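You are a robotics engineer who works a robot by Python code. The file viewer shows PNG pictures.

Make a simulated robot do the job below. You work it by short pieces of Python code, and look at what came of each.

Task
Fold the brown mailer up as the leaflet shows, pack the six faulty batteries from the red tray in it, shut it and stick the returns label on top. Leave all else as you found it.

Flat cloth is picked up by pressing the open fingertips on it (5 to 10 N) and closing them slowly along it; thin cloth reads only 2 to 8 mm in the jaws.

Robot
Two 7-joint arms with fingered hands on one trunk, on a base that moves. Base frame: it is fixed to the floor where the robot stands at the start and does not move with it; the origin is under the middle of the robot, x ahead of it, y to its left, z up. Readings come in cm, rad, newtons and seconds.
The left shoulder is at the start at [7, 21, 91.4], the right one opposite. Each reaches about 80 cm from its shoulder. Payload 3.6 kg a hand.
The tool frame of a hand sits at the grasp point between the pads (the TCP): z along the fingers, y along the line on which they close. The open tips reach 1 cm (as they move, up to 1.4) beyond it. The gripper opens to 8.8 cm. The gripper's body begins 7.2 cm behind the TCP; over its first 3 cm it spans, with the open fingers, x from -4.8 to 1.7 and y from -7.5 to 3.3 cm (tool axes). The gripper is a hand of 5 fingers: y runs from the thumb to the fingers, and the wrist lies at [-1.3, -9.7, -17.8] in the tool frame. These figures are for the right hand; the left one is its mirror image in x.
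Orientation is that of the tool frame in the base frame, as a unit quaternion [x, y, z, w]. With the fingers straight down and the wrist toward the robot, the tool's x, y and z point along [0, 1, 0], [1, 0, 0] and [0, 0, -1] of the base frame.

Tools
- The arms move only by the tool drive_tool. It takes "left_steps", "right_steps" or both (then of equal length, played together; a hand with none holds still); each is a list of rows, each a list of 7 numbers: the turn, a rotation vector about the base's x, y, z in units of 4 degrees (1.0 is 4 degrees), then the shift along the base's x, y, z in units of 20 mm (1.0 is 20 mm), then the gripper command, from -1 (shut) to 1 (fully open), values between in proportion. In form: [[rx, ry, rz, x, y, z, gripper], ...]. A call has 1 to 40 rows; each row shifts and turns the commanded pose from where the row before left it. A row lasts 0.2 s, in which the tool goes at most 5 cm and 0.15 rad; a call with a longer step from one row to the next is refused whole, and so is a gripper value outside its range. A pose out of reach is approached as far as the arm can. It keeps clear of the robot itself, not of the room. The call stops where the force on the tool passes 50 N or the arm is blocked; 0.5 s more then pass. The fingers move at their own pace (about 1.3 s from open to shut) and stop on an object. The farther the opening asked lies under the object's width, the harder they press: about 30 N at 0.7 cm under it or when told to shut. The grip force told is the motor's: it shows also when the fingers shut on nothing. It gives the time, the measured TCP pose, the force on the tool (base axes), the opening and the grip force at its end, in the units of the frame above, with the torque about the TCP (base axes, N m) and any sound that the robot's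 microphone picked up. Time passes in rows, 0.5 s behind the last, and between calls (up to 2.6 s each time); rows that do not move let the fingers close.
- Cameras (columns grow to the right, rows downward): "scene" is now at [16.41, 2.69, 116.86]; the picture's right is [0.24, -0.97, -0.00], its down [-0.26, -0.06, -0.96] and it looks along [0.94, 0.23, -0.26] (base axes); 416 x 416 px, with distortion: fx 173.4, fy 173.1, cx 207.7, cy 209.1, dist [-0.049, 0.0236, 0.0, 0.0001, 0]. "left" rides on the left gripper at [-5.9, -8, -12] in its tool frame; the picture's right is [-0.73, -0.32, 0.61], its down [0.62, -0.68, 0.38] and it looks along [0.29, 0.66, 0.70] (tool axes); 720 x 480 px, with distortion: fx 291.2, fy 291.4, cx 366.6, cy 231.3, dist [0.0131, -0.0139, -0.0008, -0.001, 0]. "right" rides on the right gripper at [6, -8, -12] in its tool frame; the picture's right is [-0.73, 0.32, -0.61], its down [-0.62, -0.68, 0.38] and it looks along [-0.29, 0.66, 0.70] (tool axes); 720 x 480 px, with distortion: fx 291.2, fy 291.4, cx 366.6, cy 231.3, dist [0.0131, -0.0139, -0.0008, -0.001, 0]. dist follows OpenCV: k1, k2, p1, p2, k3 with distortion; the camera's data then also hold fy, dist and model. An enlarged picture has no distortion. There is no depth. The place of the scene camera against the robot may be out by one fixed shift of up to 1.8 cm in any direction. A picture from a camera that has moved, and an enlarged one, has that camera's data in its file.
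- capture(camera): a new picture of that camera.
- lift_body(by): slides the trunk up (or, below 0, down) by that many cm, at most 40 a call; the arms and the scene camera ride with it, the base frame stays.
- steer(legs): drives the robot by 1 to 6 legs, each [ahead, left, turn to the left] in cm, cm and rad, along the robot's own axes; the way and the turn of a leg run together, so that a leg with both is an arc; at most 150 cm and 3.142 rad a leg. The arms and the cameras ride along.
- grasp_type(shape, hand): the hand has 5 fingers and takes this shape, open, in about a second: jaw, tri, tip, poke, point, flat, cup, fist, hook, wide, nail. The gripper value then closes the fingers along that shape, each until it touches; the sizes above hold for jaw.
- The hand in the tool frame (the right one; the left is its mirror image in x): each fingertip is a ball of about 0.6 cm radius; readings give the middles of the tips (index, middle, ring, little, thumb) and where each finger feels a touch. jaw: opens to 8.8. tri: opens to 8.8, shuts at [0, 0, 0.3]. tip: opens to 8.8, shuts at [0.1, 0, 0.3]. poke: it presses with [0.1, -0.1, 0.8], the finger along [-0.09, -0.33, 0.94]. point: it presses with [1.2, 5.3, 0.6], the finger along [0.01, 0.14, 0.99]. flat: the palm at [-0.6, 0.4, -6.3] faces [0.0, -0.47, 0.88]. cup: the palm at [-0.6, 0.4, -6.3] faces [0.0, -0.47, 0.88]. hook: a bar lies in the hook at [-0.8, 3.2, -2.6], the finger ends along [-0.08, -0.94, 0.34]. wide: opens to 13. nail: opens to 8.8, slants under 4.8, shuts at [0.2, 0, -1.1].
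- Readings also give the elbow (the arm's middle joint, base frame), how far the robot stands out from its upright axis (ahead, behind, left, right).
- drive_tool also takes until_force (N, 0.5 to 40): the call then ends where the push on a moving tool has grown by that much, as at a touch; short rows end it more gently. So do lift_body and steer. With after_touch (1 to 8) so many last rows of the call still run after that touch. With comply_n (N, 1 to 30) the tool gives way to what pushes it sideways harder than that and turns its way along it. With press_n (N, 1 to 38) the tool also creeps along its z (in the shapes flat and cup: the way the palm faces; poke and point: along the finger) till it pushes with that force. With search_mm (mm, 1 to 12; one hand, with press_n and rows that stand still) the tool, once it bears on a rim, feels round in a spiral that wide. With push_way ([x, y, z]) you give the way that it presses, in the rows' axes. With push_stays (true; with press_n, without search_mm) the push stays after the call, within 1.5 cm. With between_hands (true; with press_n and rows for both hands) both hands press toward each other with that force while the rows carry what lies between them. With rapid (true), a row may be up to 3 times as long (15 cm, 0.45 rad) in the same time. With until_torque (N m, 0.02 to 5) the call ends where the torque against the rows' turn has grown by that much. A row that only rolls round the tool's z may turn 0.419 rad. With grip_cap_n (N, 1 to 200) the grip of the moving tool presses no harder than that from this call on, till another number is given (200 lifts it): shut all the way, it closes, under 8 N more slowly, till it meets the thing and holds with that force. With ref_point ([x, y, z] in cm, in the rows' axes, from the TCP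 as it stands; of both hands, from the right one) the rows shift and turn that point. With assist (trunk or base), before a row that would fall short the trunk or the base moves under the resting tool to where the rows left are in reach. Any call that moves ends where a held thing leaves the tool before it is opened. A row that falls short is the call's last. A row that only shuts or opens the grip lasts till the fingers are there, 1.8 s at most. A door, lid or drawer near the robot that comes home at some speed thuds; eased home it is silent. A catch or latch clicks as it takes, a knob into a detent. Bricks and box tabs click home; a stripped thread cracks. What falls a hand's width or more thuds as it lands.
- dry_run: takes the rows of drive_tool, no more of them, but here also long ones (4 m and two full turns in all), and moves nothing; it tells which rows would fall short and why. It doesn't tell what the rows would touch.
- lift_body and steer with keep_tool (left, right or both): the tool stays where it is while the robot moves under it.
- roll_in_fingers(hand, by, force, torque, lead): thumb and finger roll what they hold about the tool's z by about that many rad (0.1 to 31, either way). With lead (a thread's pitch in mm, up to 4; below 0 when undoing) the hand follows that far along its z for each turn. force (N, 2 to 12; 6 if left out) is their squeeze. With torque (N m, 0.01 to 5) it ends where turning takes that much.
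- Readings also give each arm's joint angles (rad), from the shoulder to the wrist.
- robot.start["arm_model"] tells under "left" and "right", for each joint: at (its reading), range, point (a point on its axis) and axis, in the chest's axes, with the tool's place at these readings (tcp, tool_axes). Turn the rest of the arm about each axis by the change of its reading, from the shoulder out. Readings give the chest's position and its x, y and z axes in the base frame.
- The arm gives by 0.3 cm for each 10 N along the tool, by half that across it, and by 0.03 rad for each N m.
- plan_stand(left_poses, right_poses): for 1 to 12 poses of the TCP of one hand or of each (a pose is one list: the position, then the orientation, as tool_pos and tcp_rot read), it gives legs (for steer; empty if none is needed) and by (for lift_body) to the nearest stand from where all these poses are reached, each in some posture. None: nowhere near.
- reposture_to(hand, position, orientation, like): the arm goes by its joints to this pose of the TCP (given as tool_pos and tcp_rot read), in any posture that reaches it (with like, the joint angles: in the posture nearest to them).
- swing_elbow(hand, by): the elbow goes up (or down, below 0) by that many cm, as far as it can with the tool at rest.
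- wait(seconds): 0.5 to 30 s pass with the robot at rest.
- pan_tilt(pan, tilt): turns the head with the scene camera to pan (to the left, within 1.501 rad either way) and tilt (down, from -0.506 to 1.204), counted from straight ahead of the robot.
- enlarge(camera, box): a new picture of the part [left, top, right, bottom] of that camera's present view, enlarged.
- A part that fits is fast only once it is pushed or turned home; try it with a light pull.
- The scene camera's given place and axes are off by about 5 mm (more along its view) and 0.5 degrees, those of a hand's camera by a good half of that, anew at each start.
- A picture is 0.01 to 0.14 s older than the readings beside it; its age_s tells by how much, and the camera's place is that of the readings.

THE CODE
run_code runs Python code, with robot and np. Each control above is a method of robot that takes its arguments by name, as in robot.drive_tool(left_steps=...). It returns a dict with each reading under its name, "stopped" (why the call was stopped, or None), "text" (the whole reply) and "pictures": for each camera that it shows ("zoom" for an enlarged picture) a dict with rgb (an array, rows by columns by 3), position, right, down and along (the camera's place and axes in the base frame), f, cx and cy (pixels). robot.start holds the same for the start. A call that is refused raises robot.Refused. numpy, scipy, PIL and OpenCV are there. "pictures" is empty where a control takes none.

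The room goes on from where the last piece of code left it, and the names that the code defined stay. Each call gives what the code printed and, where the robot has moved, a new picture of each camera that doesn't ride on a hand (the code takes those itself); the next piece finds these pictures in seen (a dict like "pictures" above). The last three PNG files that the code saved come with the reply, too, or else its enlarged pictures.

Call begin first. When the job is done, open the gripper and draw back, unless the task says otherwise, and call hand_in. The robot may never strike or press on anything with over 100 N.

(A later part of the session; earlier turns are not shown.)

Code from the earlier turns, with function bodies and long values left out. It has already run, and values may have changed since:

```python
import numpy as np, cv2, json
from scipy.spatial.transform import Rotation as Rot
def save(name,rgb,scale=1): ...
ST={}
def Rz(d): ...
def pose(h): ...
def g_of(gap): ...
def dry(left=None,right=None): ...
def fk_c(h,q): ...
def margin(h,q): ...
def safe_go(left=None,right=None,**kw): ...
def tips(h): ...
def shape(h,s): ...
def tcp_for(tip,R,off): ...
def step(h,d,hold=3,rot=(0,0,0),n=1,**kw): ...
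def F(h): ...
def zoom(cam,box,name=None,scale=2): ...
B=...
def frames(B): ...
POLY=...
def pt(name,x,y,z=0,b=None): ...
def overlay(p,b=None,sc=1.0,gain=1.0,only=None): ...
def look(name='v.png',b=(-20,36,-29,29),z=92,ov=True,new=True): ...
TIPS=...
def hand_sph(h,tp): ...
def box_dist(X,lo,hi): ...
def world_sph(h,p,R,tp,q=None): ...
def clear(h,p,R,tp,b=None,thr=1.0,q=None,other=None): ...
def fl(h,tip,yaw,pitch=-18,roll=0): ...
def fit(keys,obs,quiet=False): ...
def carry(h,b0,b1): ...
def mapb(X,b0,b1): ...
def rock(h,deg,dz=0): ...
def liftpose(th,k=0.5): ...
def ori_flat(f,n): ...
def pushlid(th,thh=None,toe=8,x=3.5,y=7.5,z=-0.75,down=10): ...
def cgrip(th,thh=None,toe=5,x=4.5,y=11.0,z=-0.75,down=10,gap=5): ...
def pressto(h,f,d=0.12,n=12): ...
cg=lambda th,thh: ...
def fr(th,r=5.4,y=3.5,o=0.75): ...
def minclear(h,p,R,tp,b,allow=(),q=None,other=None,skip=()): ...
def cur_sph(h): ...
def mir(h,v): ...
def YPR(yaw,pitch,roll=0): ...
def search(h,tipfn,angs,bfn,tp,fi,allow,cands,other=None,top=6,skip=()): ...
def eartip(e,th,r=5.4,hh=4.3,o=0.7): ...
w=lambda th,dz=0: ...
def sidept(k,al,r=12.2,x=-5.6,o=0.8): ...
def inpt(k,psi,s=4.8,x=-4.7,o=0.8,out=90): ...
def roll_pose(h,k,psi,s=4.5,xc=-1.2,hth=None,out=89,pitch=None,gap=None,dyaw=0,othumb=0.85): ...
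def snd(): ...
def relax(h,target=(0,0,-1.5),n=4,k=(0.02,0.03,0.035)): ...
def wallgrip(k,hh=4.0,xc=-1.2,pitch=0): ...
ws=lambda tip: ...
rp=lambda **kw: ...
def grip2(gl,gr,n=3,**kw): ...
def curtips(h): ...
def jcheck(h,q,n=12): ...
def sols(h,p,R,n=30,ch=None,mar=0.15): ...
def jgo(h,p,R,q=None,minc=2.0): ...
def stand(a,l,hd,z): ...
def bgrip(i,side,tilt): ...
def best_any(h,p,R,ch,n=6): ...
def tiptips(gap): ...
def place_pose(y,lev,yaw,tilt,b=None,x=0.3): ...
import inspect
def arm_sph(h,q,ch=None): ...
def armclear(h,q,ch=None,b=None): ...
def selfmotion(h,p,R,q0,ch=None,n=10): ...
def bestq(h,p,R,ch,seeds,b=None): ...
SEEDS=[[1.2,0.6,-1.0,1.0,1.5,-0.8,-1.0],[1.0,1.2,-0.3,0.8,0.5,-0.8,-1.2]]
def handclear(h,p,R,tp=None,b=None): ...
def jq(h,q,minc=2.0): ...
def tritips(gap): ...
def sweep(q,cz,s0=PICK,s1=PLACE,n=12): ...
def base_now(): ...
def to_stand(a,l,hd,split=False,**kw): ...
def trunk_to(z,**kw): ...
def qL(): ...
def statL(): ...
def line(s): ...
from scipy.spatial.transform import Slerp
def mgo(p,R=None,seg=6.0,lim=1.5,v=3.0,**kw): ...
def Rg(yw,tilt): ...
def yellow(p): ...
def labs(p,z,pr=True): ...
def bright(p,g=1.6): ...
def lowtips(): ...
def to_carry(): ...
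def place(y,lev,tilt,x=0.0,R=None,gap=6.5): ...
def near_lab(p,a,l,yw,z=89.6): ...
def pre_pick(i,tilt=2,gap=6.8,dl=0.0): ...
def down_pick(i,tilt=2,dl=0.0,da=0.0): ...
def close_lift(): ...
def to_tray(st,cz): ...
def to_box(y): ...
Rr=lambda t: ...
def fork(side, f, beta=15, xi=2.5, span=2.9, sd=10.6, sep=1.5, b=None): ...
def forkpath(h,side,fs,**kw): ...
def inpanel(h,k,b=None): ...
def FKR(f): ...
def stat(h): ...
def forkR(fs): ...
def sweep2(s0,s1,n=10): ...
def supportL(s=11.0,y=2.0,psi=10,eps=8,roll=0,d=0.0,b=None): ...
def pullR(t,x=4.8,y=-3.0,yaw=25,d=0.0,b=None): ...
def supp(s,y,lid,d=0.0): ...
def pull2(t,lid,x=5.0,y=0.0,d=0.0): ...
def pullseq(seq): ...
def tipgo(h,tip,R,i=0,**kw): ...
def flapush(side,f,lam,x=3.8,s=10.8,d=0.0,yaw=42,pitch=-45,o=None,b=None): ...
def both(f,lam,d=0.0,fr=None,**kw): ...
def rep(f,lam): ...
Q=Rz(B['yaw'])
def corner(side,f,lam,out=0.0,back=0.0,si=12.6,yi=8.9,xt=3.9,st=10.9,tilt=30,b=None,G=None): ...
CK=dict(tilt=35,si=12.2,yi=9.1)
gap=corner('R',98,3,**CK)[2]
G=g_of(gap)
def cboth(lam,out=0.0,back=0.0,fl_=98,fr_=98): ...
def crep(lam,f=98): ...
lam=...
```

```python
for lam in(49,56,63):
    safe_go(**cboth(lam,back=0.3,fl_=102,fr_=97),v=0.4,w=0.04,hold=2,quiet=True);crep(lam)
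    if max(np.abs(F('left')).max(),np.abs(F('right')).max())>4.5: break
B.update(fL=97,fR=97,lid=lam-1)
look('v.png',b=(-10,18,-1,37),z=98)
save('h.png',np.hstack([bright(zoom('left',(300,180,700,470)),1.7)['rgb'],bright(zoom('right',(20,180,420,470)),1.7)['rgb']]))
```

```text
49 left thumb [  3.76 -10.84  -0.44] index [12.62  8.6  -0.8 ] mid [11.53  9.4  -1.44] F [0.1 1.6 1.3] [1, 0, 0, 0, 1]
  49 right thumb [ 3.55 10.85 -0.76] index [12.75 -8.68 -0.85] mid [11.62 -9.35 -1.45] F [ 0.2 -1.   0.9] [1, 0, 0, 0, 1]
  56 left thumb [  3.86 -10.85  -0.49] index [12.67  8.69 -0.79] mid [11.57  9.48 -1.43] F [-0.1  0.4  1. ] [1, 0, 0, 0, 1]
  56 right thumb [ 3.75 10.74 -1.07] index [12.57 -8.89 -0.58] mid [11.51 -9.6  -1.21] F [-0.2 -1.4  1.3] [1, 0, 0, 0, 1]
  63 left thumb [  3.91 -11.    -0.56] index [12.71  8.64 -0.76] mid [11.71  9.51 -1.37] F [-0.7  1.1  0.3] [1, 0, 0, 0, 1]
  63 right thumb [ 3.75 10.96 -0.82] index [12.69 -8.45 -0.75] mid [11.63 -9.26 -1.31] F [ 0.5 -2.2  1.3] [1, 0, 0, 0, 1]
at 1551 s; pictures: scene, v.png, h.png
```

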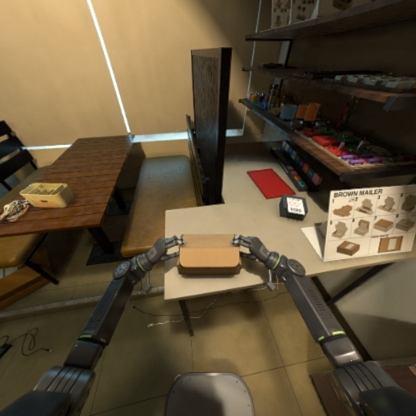

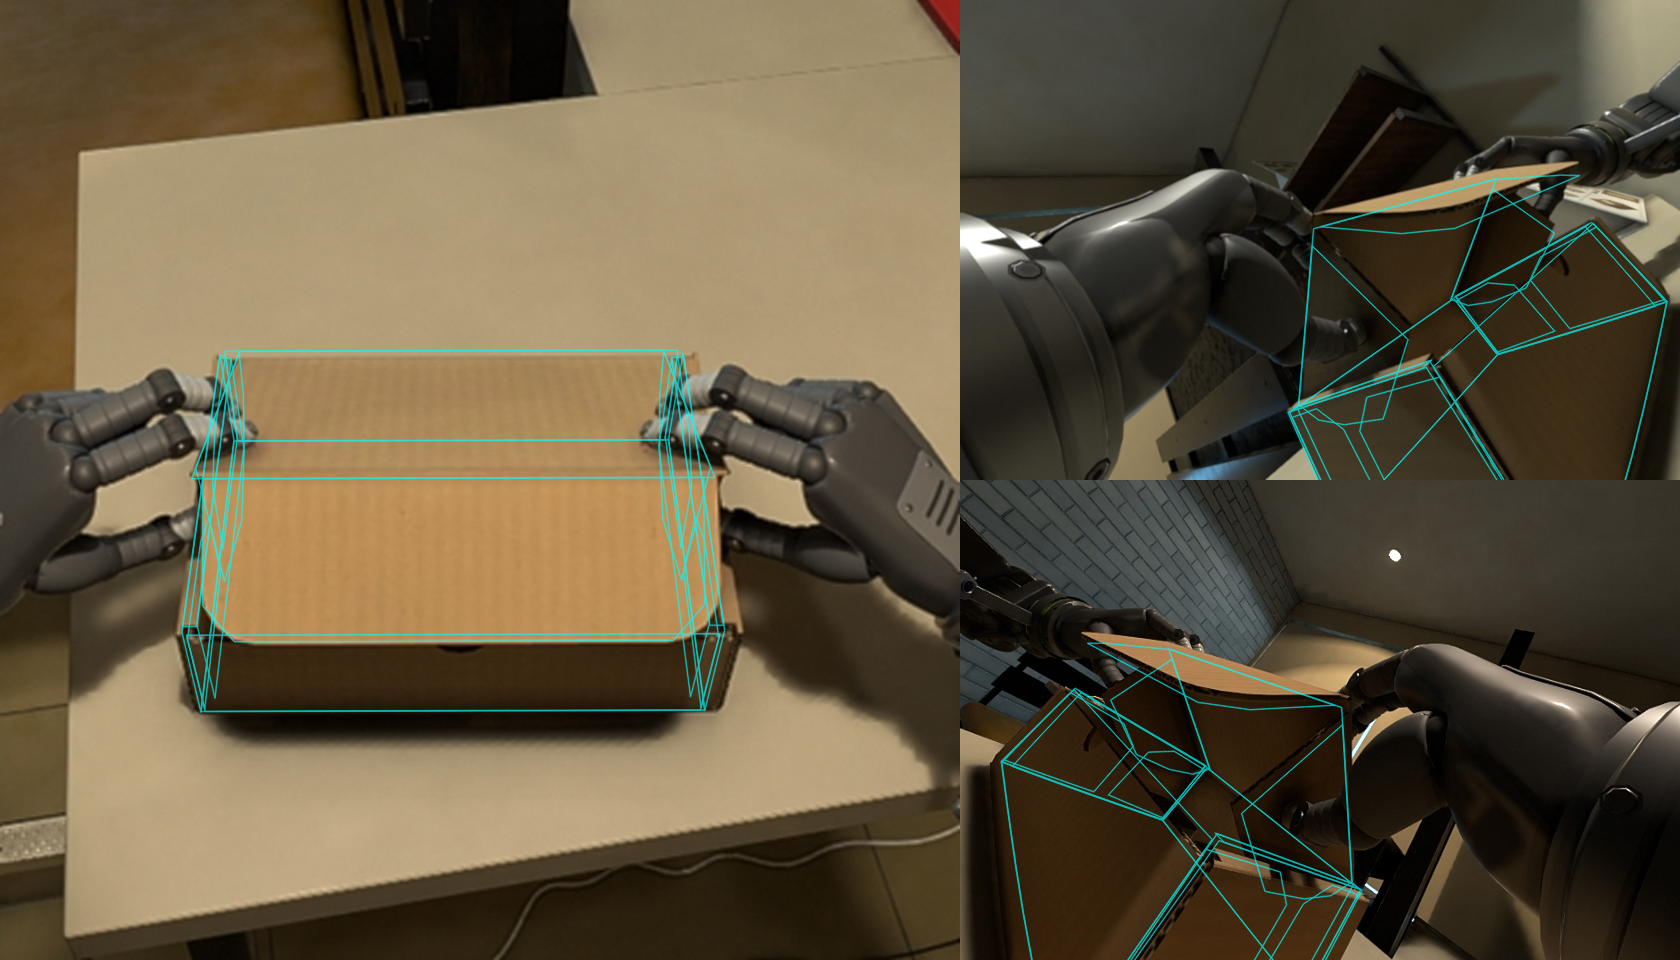

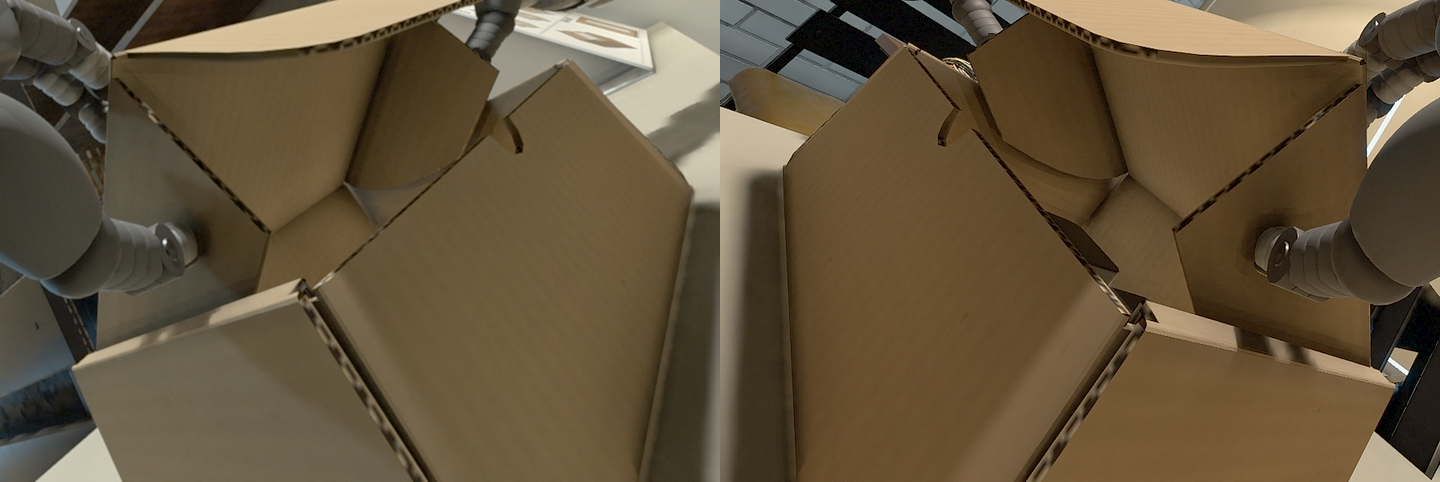

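```python
p,R,_=corner('R',97,63,out=2.0,back=0.9,**CK);safe_go(right=(p,R),v=0.5,quiet=True);print(F('left'))
p,R,_=corner('R',97,63,out=8,back=3,**CK);safe_go(right=(p,R),v=1.5,quiet=True)
shape('right','poke');B.update(fL=92,fR=90)
def tuckpush(t,lam,x=5.2,y=0.0,d=0.0,yaw=12,pitch=-72,o=None,b=None):
    b=dict(b or B,tuck=t,lid=lam);R=YPR(b['yaw']+yaw,pitch);o=np.array([0.23,0.3,0.4]) if o is None else o
    return tcp_for(pt('tuck',x,y,-0.8-d,b),R,o),R
for t,lam,x in((69,61,5.2),(90,61,5.2),(106,61,5.2),(106,68,5.0),(105,73,3.9)):
    b=dict(B,tuck=t,lid=lam);p,R=tuckpush(t,lam,x)
    print(t,lam,p,clear('right',p,R,TIPS['poke'],b,thr=1.5),bestq('right',p,R,None,SEEDS+[ST['right_joint angles']],b)[1:])
stat('right')
pa_,Ra_=tuckpush(69,61,d=4)
print(dry(right=[(pose('right')[0]+Q.apply([-8,0,5]),YPR(25,-65)),(pa_,Ra_),tuckpush(69,61),tuckpush(90,61),tuckpush(106,61),tuckpush(105,73,3.9)])['text'])
```

```text
[1.62 1.11 1.  ]
69 61 [ -7.09  19.11 100.36] tuck/f0:0.1 (0.65, (13.0, 'table0'), array([-0.05,  0.25, -0.84,  1.68,  1.07,  0.76, -1.02]))
90 61 [-5.89 18.92 98.88] tuck/f0:0.1 (0.62, (11.2, 'table0'), array([-0.02,  0.22, -0.82,  1.59,  1.01,  0.77, -0.94]))
106 61 [-4.67 18.72 98.1 ] tuck/f0:0.1 (0.6, (9.8, 'table0'), array([ 0.01,  0.2 , -0.82,  1.53,  0.99,  0.78, -0.89]))
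106 68 [-4.88 18.75 96.48] front/f0:0.8 tuck/f0:0.0 (0.59, (9.3, 'table0'), array([ 0.02,  0.2 , -0.84,  1.46,  0.97,  0.83, -0.85]))
105 73 [-4.93 18.76 96.29] front/f0:0.6 tuck/f0:0.0 (0.58, (9.3, 'table0'), array([ 0.03,  0.2 , -0.85,  1.45,  0.98,  0.84, -0.84]))
   right q [ 0.21  0.47 -0.15  1.29  2.37 -1.05 -1.81] margin 0.36 elbow [-42.55 -10.09 106.41] arm (8.9, 'table0') hand (6.6, 'lid/f0')
right hand would fall short: row 4, 5, 6, 7, 8 (row 4: the arm would meet the robot's body; short by 5.8 cm and 0.122 rad; another posture of the arm reaches the last pose; with assist the robot looks for a place from which the rows are in reach)
right fingertips at the last pose, as now bent (base frame): [[69.7, 0.7, 96.5], [69.4, -3.3, 97.0], [70.4, -4.5, 97.0], [71.5, -5.2, 97.0], [67.8, -2.4, 97.4]]
right hand would fall short: row 4, 5, 6, 7, 8 (row 4: the arm would meet the robot's body; short by 5.8 cm and 0.122 rad; another posture of the arm reaches the last pose; with assist the robot looks for a place from which the rows are in reach)
right fingertips at the last pose, as now bent (base frame): [[69.7, 0.7, 96.5], [69.4, -3.3, 97.0], [70.4, -4.5, 97.0], [71.5, -5.2, 97.0], [67.8, -2.4, 97.4]]
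at 1556 s; pictures: scene
```

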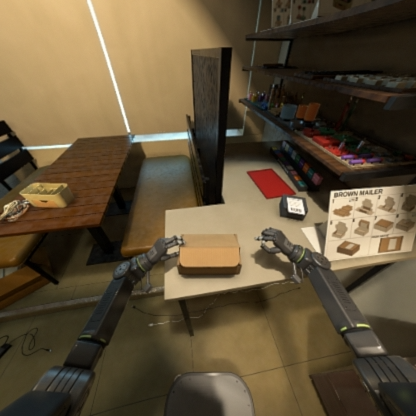

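```python
TP=dict(yaw=24,pitch=-70)
safe_go(right=(np.array([-6,-4,108]),YPR(40,-58)),v=2);stat('right')
pw=np.array([-11,4,107]);Rw=tuckpush(69,61,**TP)[1]
S=selfmotion('right',pw,Rw,[0.0,0.5,-0.9,1.7,1.1,0.8,-1.0]);S.sort(key=lambda q:q[1])
for q in S[::2]: print(np.round(q,2),round(margin('right',q),2),np.round(fk_c('right',q)[2][3],1),jcheck('right',q,16))
```

```text
>> right joints allow a turn about the tool's z of: [1.222, -2.443] | left_touch: [[-1.01, 2.21, 0.31], -, -, -, [-0.41, -2.67, 0.94]]
right: p[ -5.95  -3.87 108.02] z[ 0.65  0.55 -0.53] y[0.41 0.34 0.85] F[ 0.39 -0.5  -0.3 ] gap 0.02 gf 0.2 elbow[-49.71 -15.5  109.43]
   right q [-0.03  0.7  -0.04  1.74  2.32 -0.72 -1.56] margin 0.54 elbow [-49.71 -15.5  109.43] arm (18.8, 'table0') hand (9, '')
[-0.4   0.39 -0.13  2.08 -0.12  0.28  0.44] 0.43 [ -1.6 -32.4 -27.4] (8.03, 'lid/f0')
[-0.38  0.47 -0.19  2.08  0.2   0.29  0.16] 0.43 [ -0.9 -34.4 -26.7] (7.8, 'lid/f0')
[-0.36  0.55 -0.26  2.08  0.52  0.32 -0.12] 0.43 [  0.1 -36.5 -25.8] (7.63, 'lid/f0')
[-0.32  0.66 -0.35  2.08  0.83  0.39 -0.39] 0.43 [  1.5 -39.  -24.4] (7.43, 'lid/f0')
[-0.24  0.8  -0.5   2.08  1.1   0.52 -0.6 ] 0.43 [  4.  -42.1 -22.3] (7.12, 'lid/f0')
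[-0.08  0.94 -0.74  2.08  1.3   0.7  -0.71] 0.43 [  7.5 -44.7 -19.7] (6.61, 'lid/f0')
[ 0.03  1.   -0.88  2.08  1.37  0.78 -0.74] 0.43 [  9.2 -45.7 -18.3] (6.1, 'lid/f0')
[ 0.15  1.04 -1.03  2.08  1.42  0.86 -0.76] 0.43 [ 10.9 -46.3 -17.1] (5.5, 'lid/f0')
[ 0.28  1.08 -1.19  2.08  1.47  0.93 -0.77] 0.43 [ 12.5 -46.7 -16. ] (4.68, 'lid/f0')
[ 0.41  1.09 -1.35  2.08  1.51  1.   -0.78] 0.42 [ 14.  -47.  -14.9] (3.8, 'lid/f0')
[ 0.54  1.1  -1.5   2.08  1.54  1.06 -0.78] 0.35 [ 15.4 -47.1 -13.9] (2.79, 'lid/f0')
at 1558 s; pictures: scene
```

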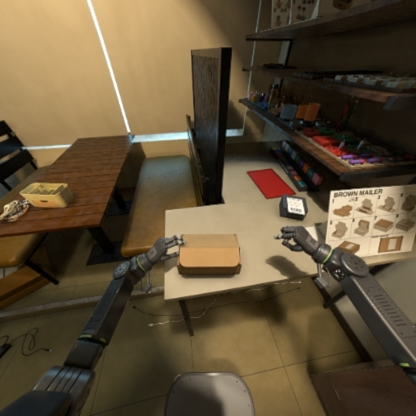

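```python
pw=np.array([-9,-2,108])
S=selfmotion('right',pw,Rw,[-0.08,0.94,-0.74,2.08,1.3,0.7,-0.71]);q=min(S,key=lambda q:abs(q[2]+0.85));jgo('right',pw,Rw,q,5);stat('right')
print(dry(right=[(tuckpush(69,61,d=4,**TP)[0]+[-3,-5,2],Rw),tuckpush(69,61,d=3,**TP),tuckpush(69,61,**TP),tuckpush(90,61,**TP),tuckpush(106,61,**TP),tuckpush(105,73,3.9,**TP)])['text'])
look('v.png',b=(-10,18,-1,37),z=98)
```

```text
jgo [ 0.09  1.12 -0.85  2.    1.33  0.79 -0.52] clear (9, '')
  >> left_touch: [[-1.0, 2.14, 0.4], -, -, -, [-0.28, -2.82, 0.85]]
right: p[ -9.14  -1.85 107.93] z[ 0.91  0.24 -0.34] y[0.33 0.09 0.94] F[-0.79 -0.17 -0.8 ] gap 0.02 gf 0.1 elbow[-50.23 -22.04 117.65]
   q [0.052, 1.115, -0.815, 2.007, 1.319, 0.78, -0.52]
   right q [ 0.05  1.11 -0.81  2.01  1.32  0.78 -0.52] margin 0.51 elbow [-50.23 -22.04 117.65] arm (19.3, 'table0') hand (9, '')
every row is in reach
right fingertips at the last pose, as now bent (base frame): [[69.8, 0.6, 96.4], [70.5, -3.6, 97.4], [71.7, -4.5, 97.4], [72.7, -5.0, 97.5], [69.2, -3.0, 97.4]]
every row is in reach
right fingertips at the last pose, as now bent (base frame): [[69.8, 0.6, 96.4], [70.5, -3.6, 97.4], [71.7, -4.5, 97.4], [72.7, -5.0, 97.5], [69.2, -3.0, 97.4]]
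at 1560 s; pictures: scene, v.png
```

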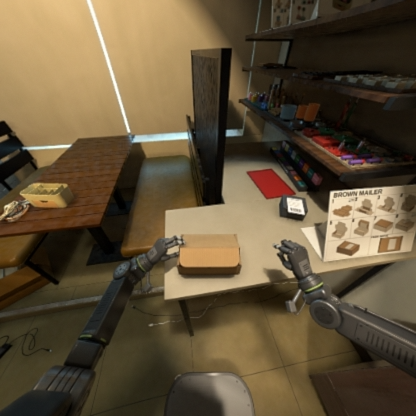

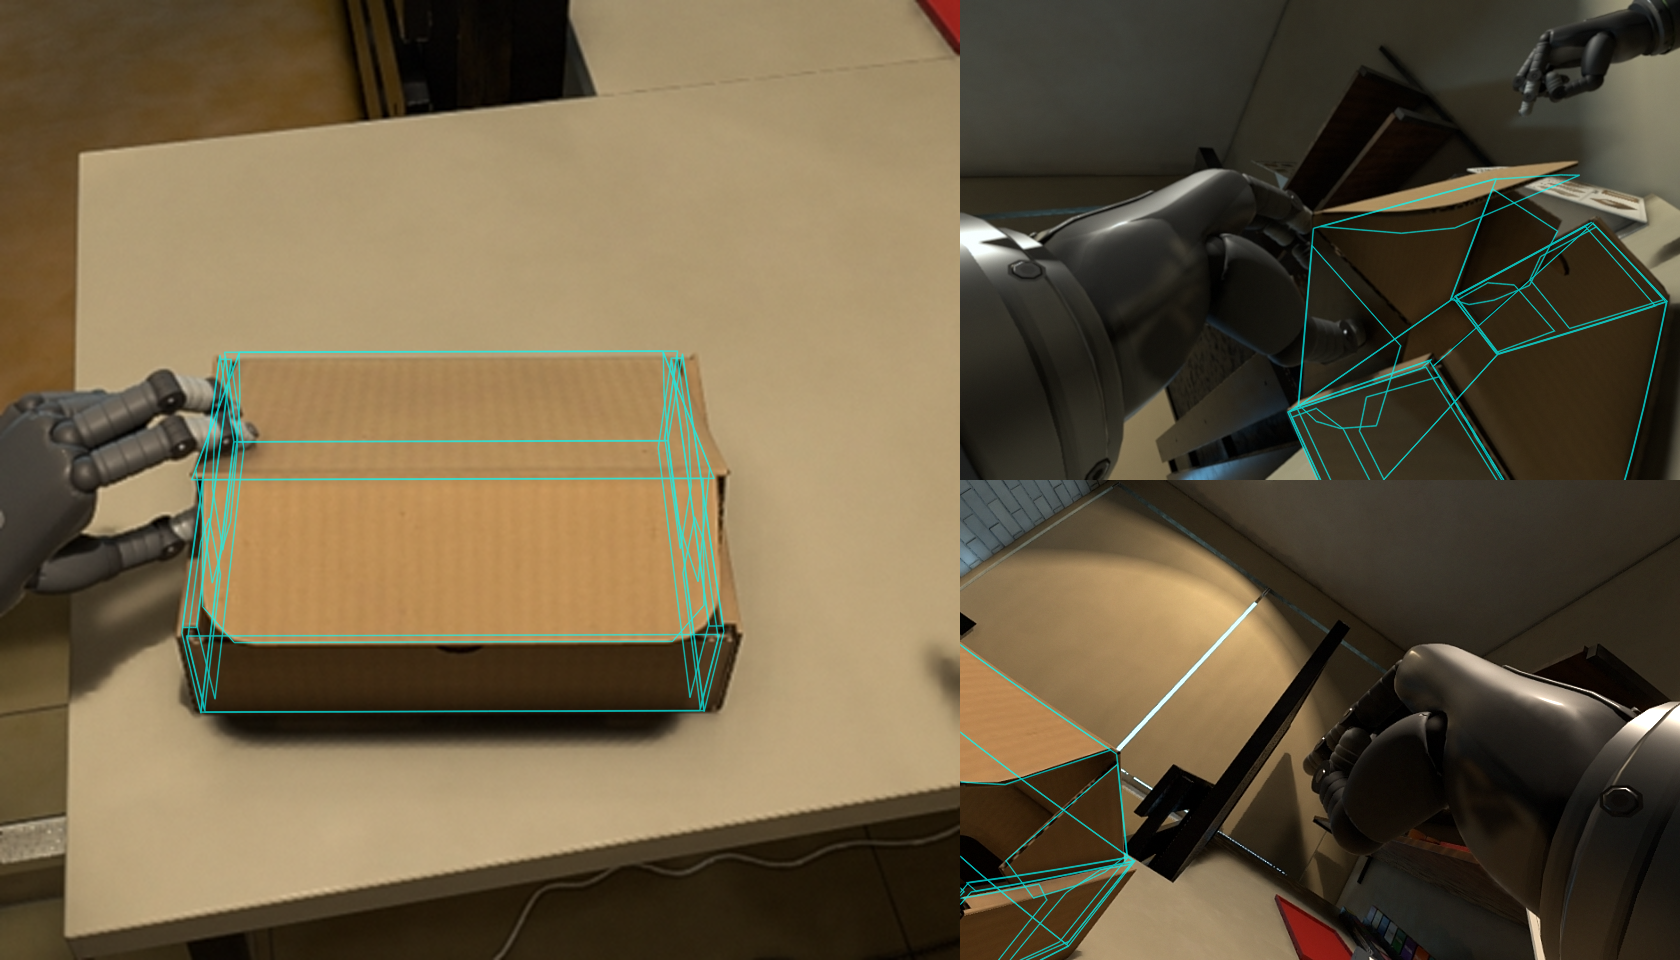

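```python
src=inspect.getsource(frames).replace("(14.7,0)","(LIDL,0)");LIDL=15.1;exec(src)
POLY['lid']=np.array([[0,-10.8],[LIDL,-10.8],[LIDL,10.8],[0,10.8]]);B.update(lid=61.5,l=B['l']-0.15)
def tp(t,lam,x=5.0,**kw): return tuckpush(t,lam,x,o=np.array(ST['right_fingertips'][0]),**TP,**kw)
p,R=tp(69,61.5,d=4);safe_go(right=[(p+[-3,-5,2],R),tp(69,61.5,d=3)],v=1.5,quiet=True)
safe_go(right=tp(69,61.5,d=0.4),v=0.8,quiet=True)
def trep(t,lam):
    M=frames(dict(B,tuck=t,lid=lam))['tuck'];x=(tips('right')[0]-M[:3,3])@M[:3,:3];Qi=Rz(-B['yaw'])
    print(t,lam,'tip',np.round(x,2),'z',round(tips('right')[0][2],2),'FR',np.round(Qi.apply(F('right')),1),'FL',np.round(Qi.apply(F('left')),1));snd()
for t in(75,84,92,100):
    safe_go(right=tp(t,61.5),v=0.35,hold=2,quiet=True);trep(t,61.5)
B['tuck']=99
look('v.png',b=(-10,18,-1,37),z=98)
def lzoom(box=(330,150,720,420),name='h.png',only=('tuck','front','lid')): save(name,overlay(bright(zoom('left',box),1.7),sc=2,only=only))
lzoom()
```

```text
75 61.5 tip [ 4.98 -0.1  -0.66] z 100.16 FR [-1.3 -0.4  0.7] FL [0.6 0.5 0.5]
84 61.5 tip [ 4.94  0.13 -0.92] z 99.76 FR [-2.  -1.1  1.2] FL [-0.1  1.7  0.4]
92 61.5 tip [ 4.93  0.04 -0.89] z 99.27 FR [-2.4  1.2  1.9] FL [ 0.2  0.4 -0.4]
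100 61.5 tip [ 5.14 -0.09 -0.92] z 98.69 FR [-2.6  0.4  2.6] FL [-0.1  1.  -0.2]
at 1571 s; pictures: scene, v.png, h.png
```

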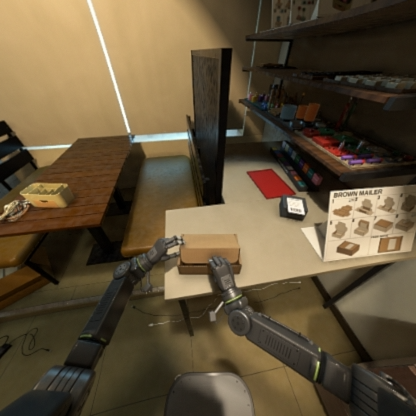

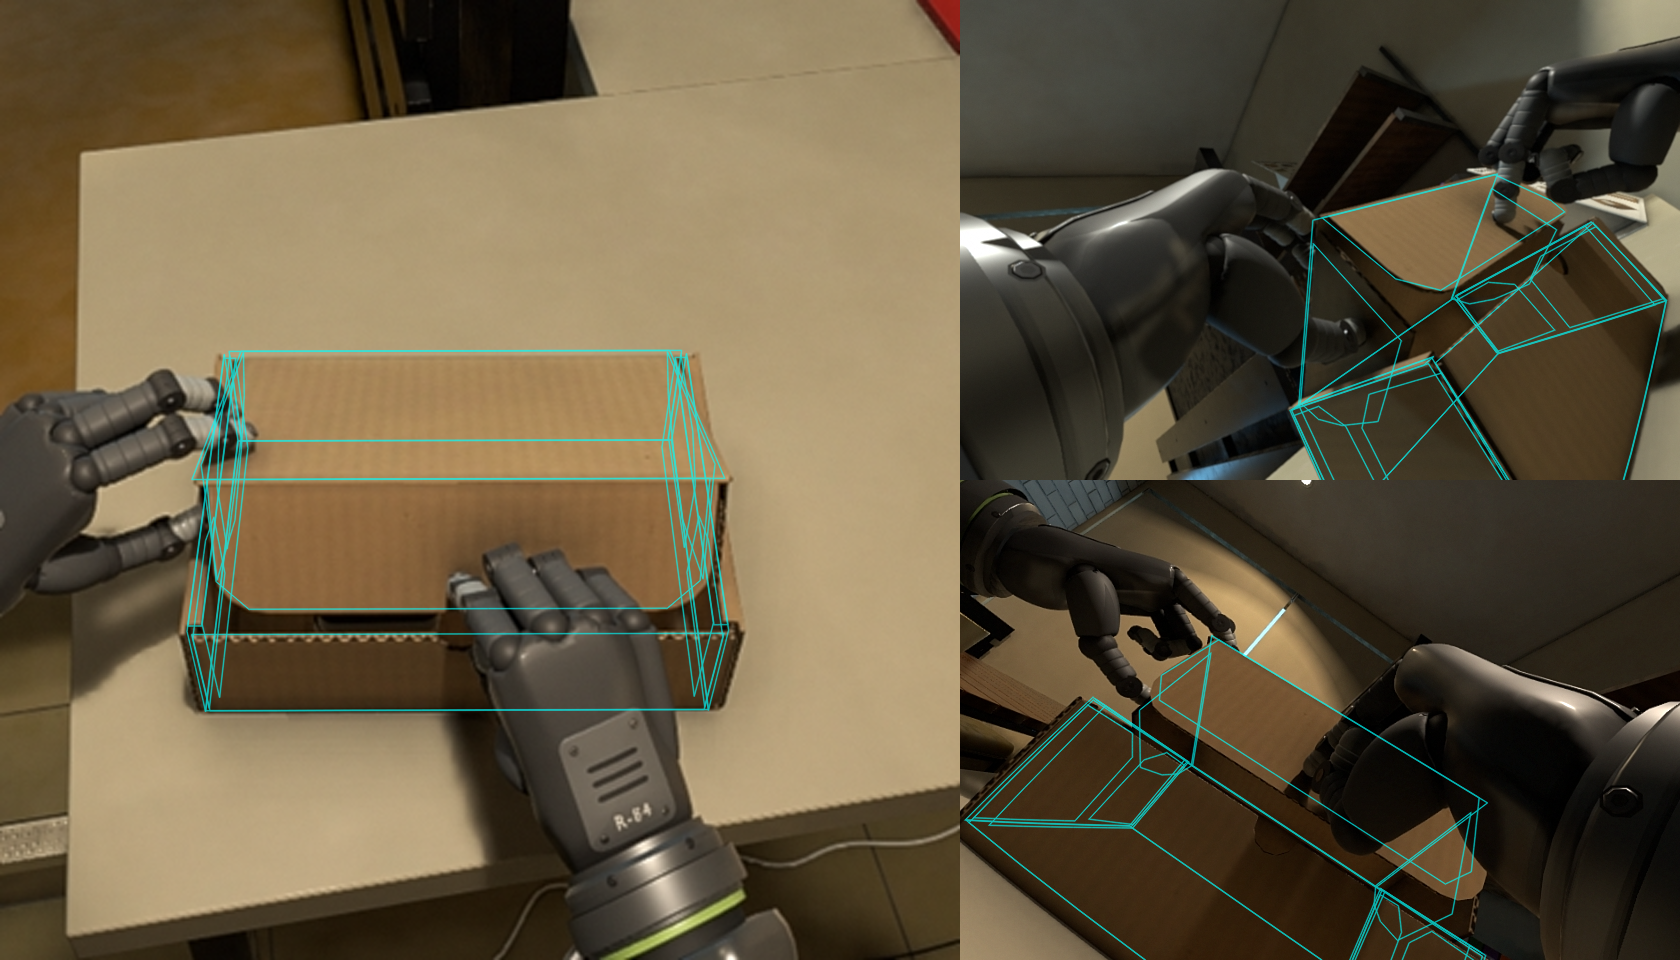

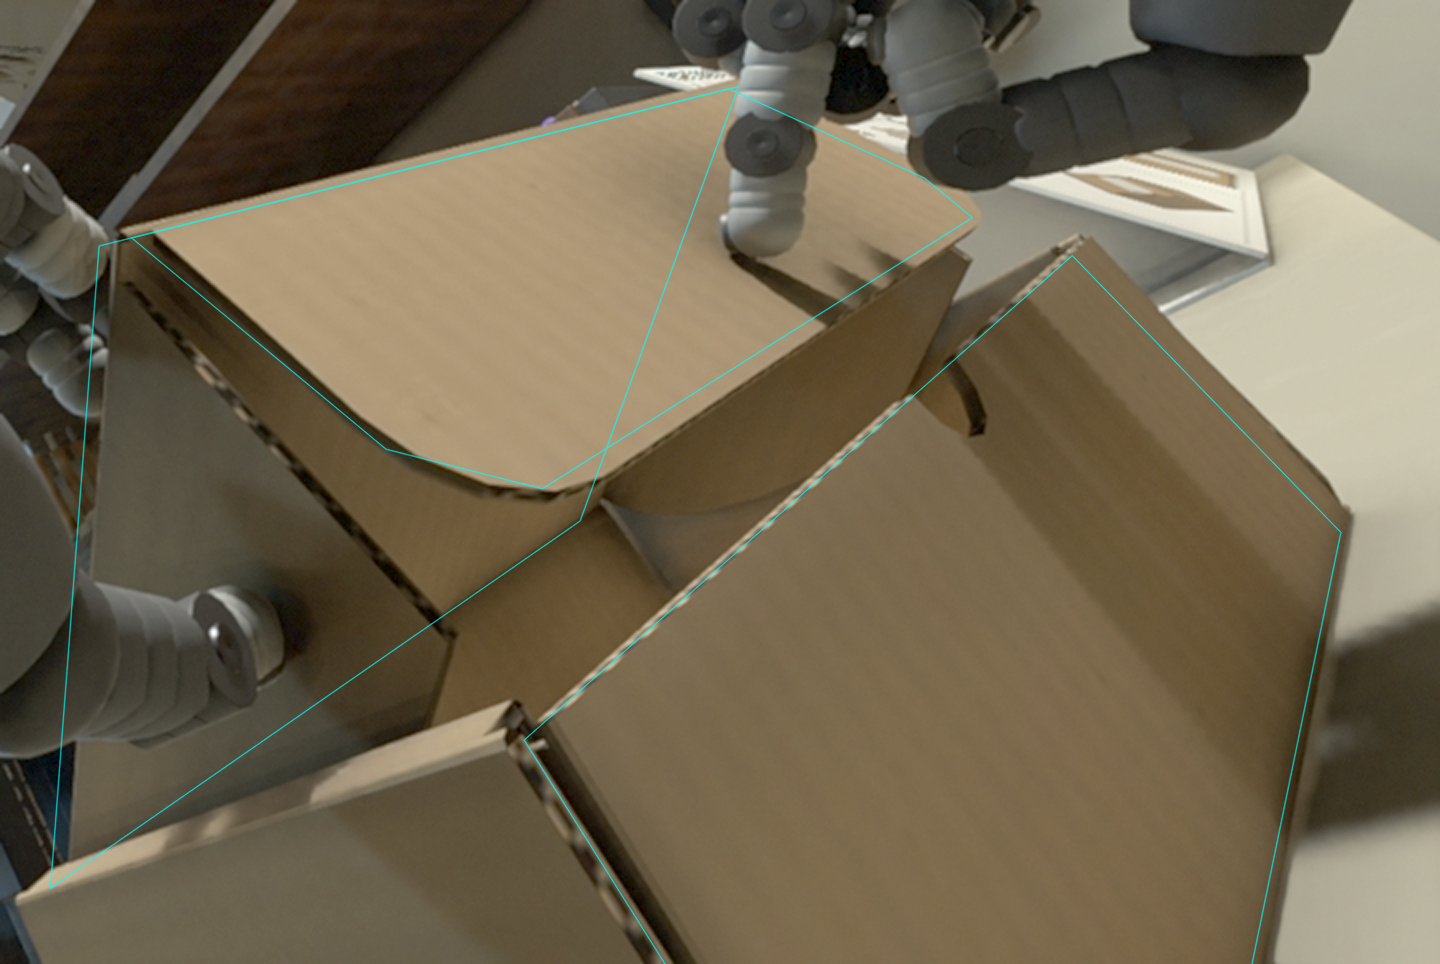

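```python
POLY['tuck']=np.array([[0,-10.3],[5.2,-10.2],[6.8,-8.6],[6.8,8.6],[5.2,10.2],[0,10.3]])
for k in range(2):
    step('right',Q.apply([0.55,0,-0.05]),hold=2);trep(108,62)
B.update(tuck=108,lid=62)
look('v.png',b=(-10,18,-1,37),z=98);lzoom()
```

```text
108 62 tip [ 4.95 -0.22 -1.14] z 98.45 FR [-3.1 -0.4  1.5] FL [-0.1  1.7 -0.2]
108 62 tip [ 4.97 -0.24 -0.85] z 98.37 FR [-3.4 -0.7  0.9] FL [0.1 0.6 0.6]
at 1573 s; pictures: scene, v.png, h.png
```

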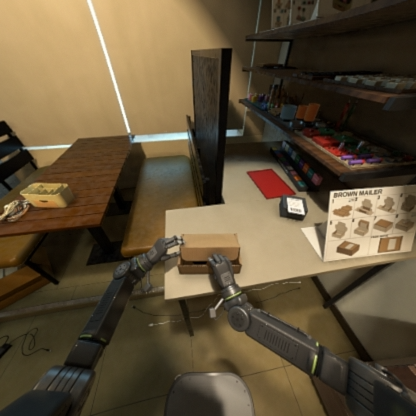

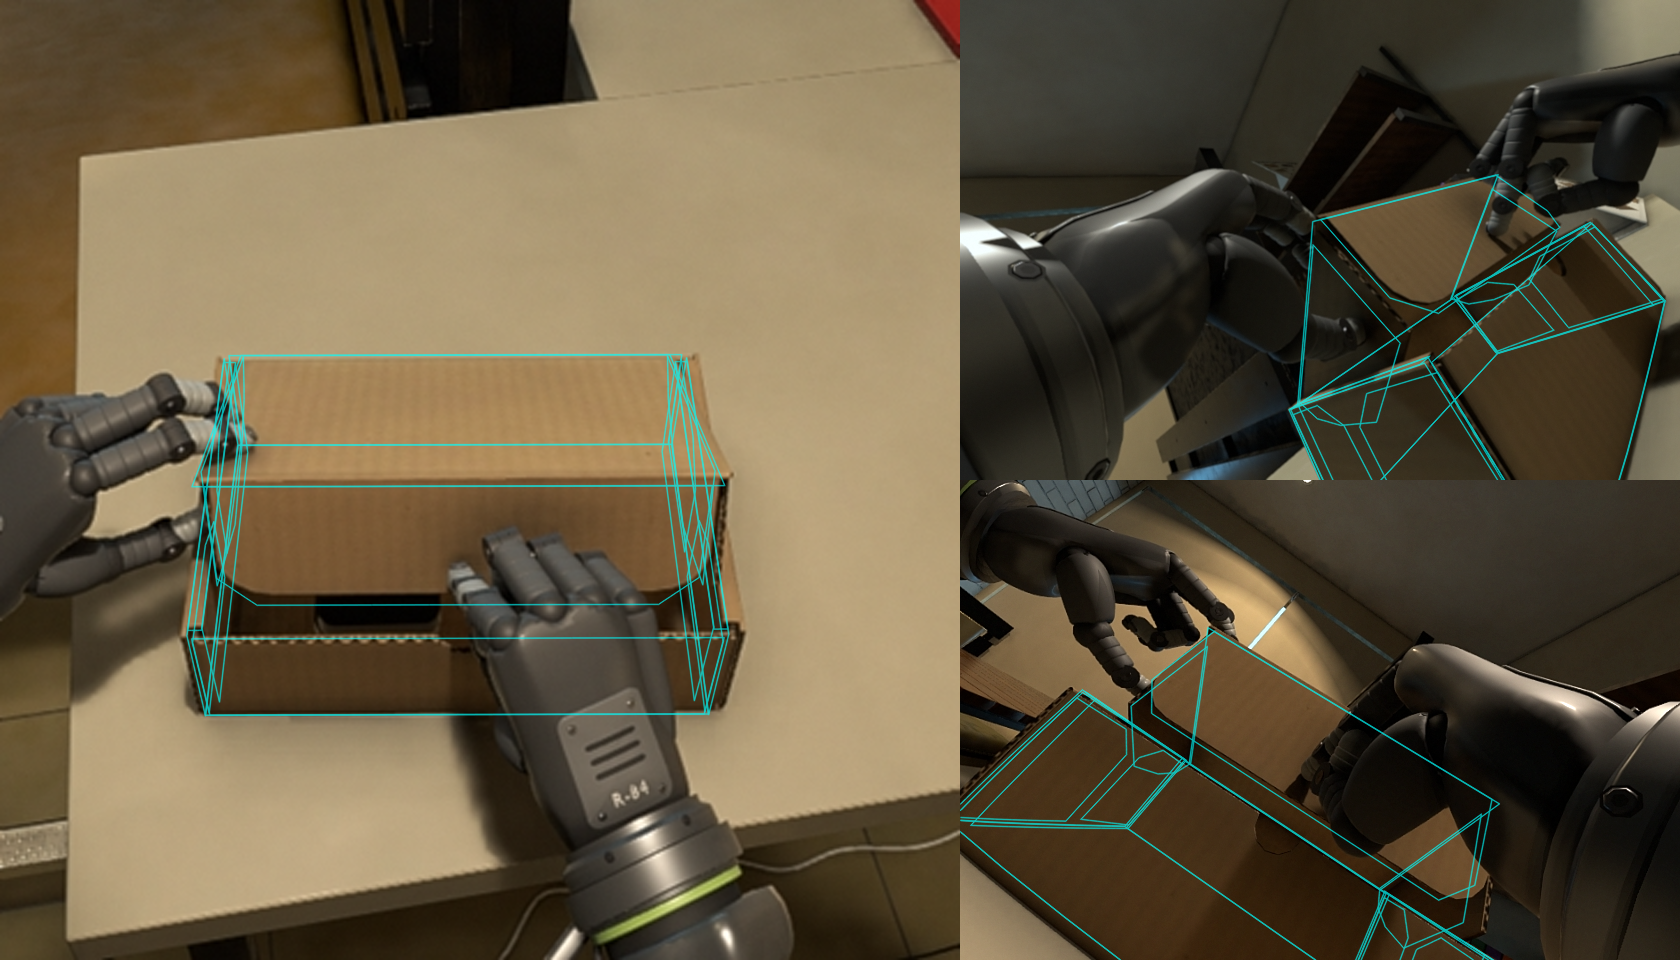

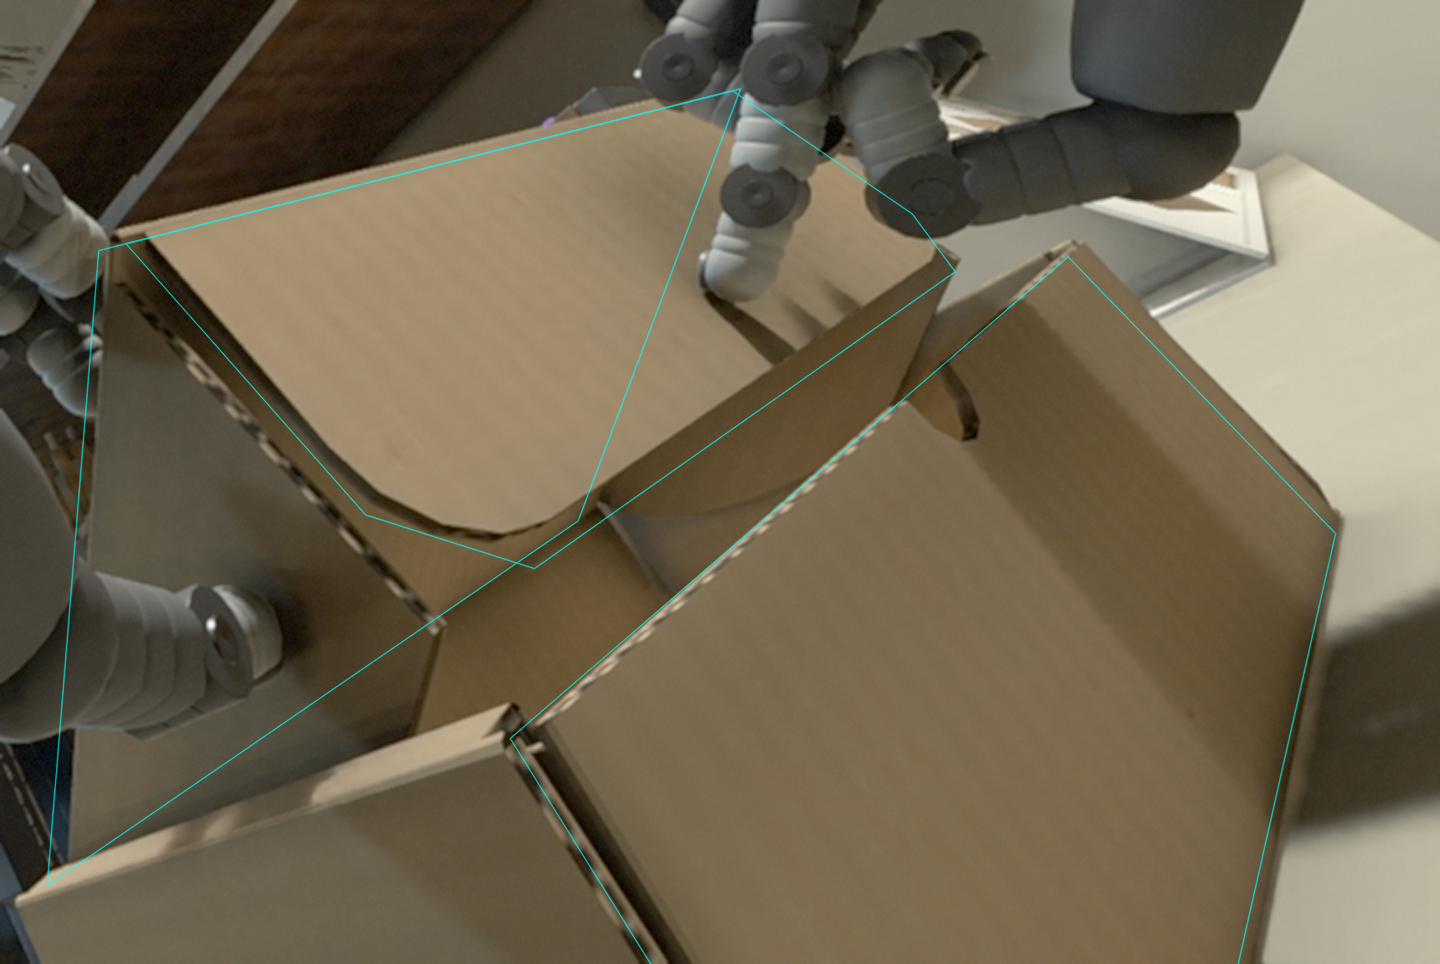

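```python
POLY['tuck']=np.array([[0,-10.3],[5.0,-10.2],[6.5,-8.7],[6.5,8.7],[5.0,10.2],[0,10.3]]);B['a']+=0.12
M=frames(B)['lid'];pL_,RL_=pose('left');oL=np.array(ST['left_fingertips'][0]);tipL=pL_+RL_.apply(oL)
cands=[Rot.from_rotvec(M[:3,0]*np.radians(s*32))*RL_ for s in(1,-1)]
Rn=max(cands,key=lambda R:(tcp_for(tipL,R,oL)+R.apply(ST['left_fingertips'][4]))[1])
wp=[(tcp_for(tipL+M[:3,1]*(-0.1*k),Slerp([0,1],Rot.concatenate([RL_,Rn]))(k/4),oL),Slerp([0,1],Rot.concatenate([RL_,Rn]))(k/4)) for k in(1,2,3,4)]
print(clear('left',*wp[-1],curtips('left'),B,thr=1.2))
safe_go(left=wp,v=0.6,w=0.06,hold=1);inpanel('left','lid');trep(107,62)
def lidpush(h,lam,s,y,R,i=0,d=0.0): return tcp_for(pt('lid',s,y,-0.76-d,dict(B,lid=lam)),R,np.array(ST[h+'_fingertips'][i])),R
tR=tips('right')[0]
for lam,dz in((65,0.75),(68,1.5),(71,2.0)):
    o=np.array(ST['right_fingertips'][0]);RR_=pose('right')[1]
    safe_go(left=lidpush('left',lam,12.7,8.3,Rn),right=(tcp_for(tR+[0,0,-dz]+Q.apply([-0.05*dz,0,0]),RR_,o),RR_),v=0.3,hold=2,quiet=True);trep(106,lam)
    if F('left')[2]>4.5: break
B.update(lid=lam,tuck=105)
look('v.png',b=(-10,18,-1,37),z=98);lzoom((300,150,720,480))
```

```text
lid/f0:-0.2 lid/f1:0.8
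  >> left joints allow a turn about the tool's z of: [1.92, -0.698] | right_touch: [[-0.2, -0.49, 0.63], -, -, -, -]
left: p[  1.94  28.65 100.9 ] z[ 0.17 -0.67 -0.73] y[-0.03 -0.74  0.67] F[-0.41 -0.04  0.2 ] gap 4.08 gf 0.1 elbow[-26.95  58.73 109.41]
  in lid index [12.75  8.46 -0.55] middle [11.64  8.74 -1.52] thumb [10.82 12.49  2.26] ['right_touch: [[-0.2, -0.49, 0.63], -, -, -, -]']
107 62 tip [ 4.91 -0.29 -0.72] z 98.44 FR [-3.1 -0.1  1.1] FL [-0.4 -0.1  0.2]
106 65 tip [ 5.08 -0.34 -0.66] z 97.5 FR [-2.4 -0.6  0.3] FL [0.9 1.  0.8]
106 68 tip [ 4.96 -0.31 -0.36] z 96.79 FR [-2.7 -0.1  0.1] FL [ 0.5 -0.9  2.2]
106 71 tip [ 4.32 -0.14 -0.68] z 96.67 FR [-2.5  0.  -1.2] FL [ 0.9 -1.5  3.1]
at 1581 s; pictures: scene, v.png, h.png
```

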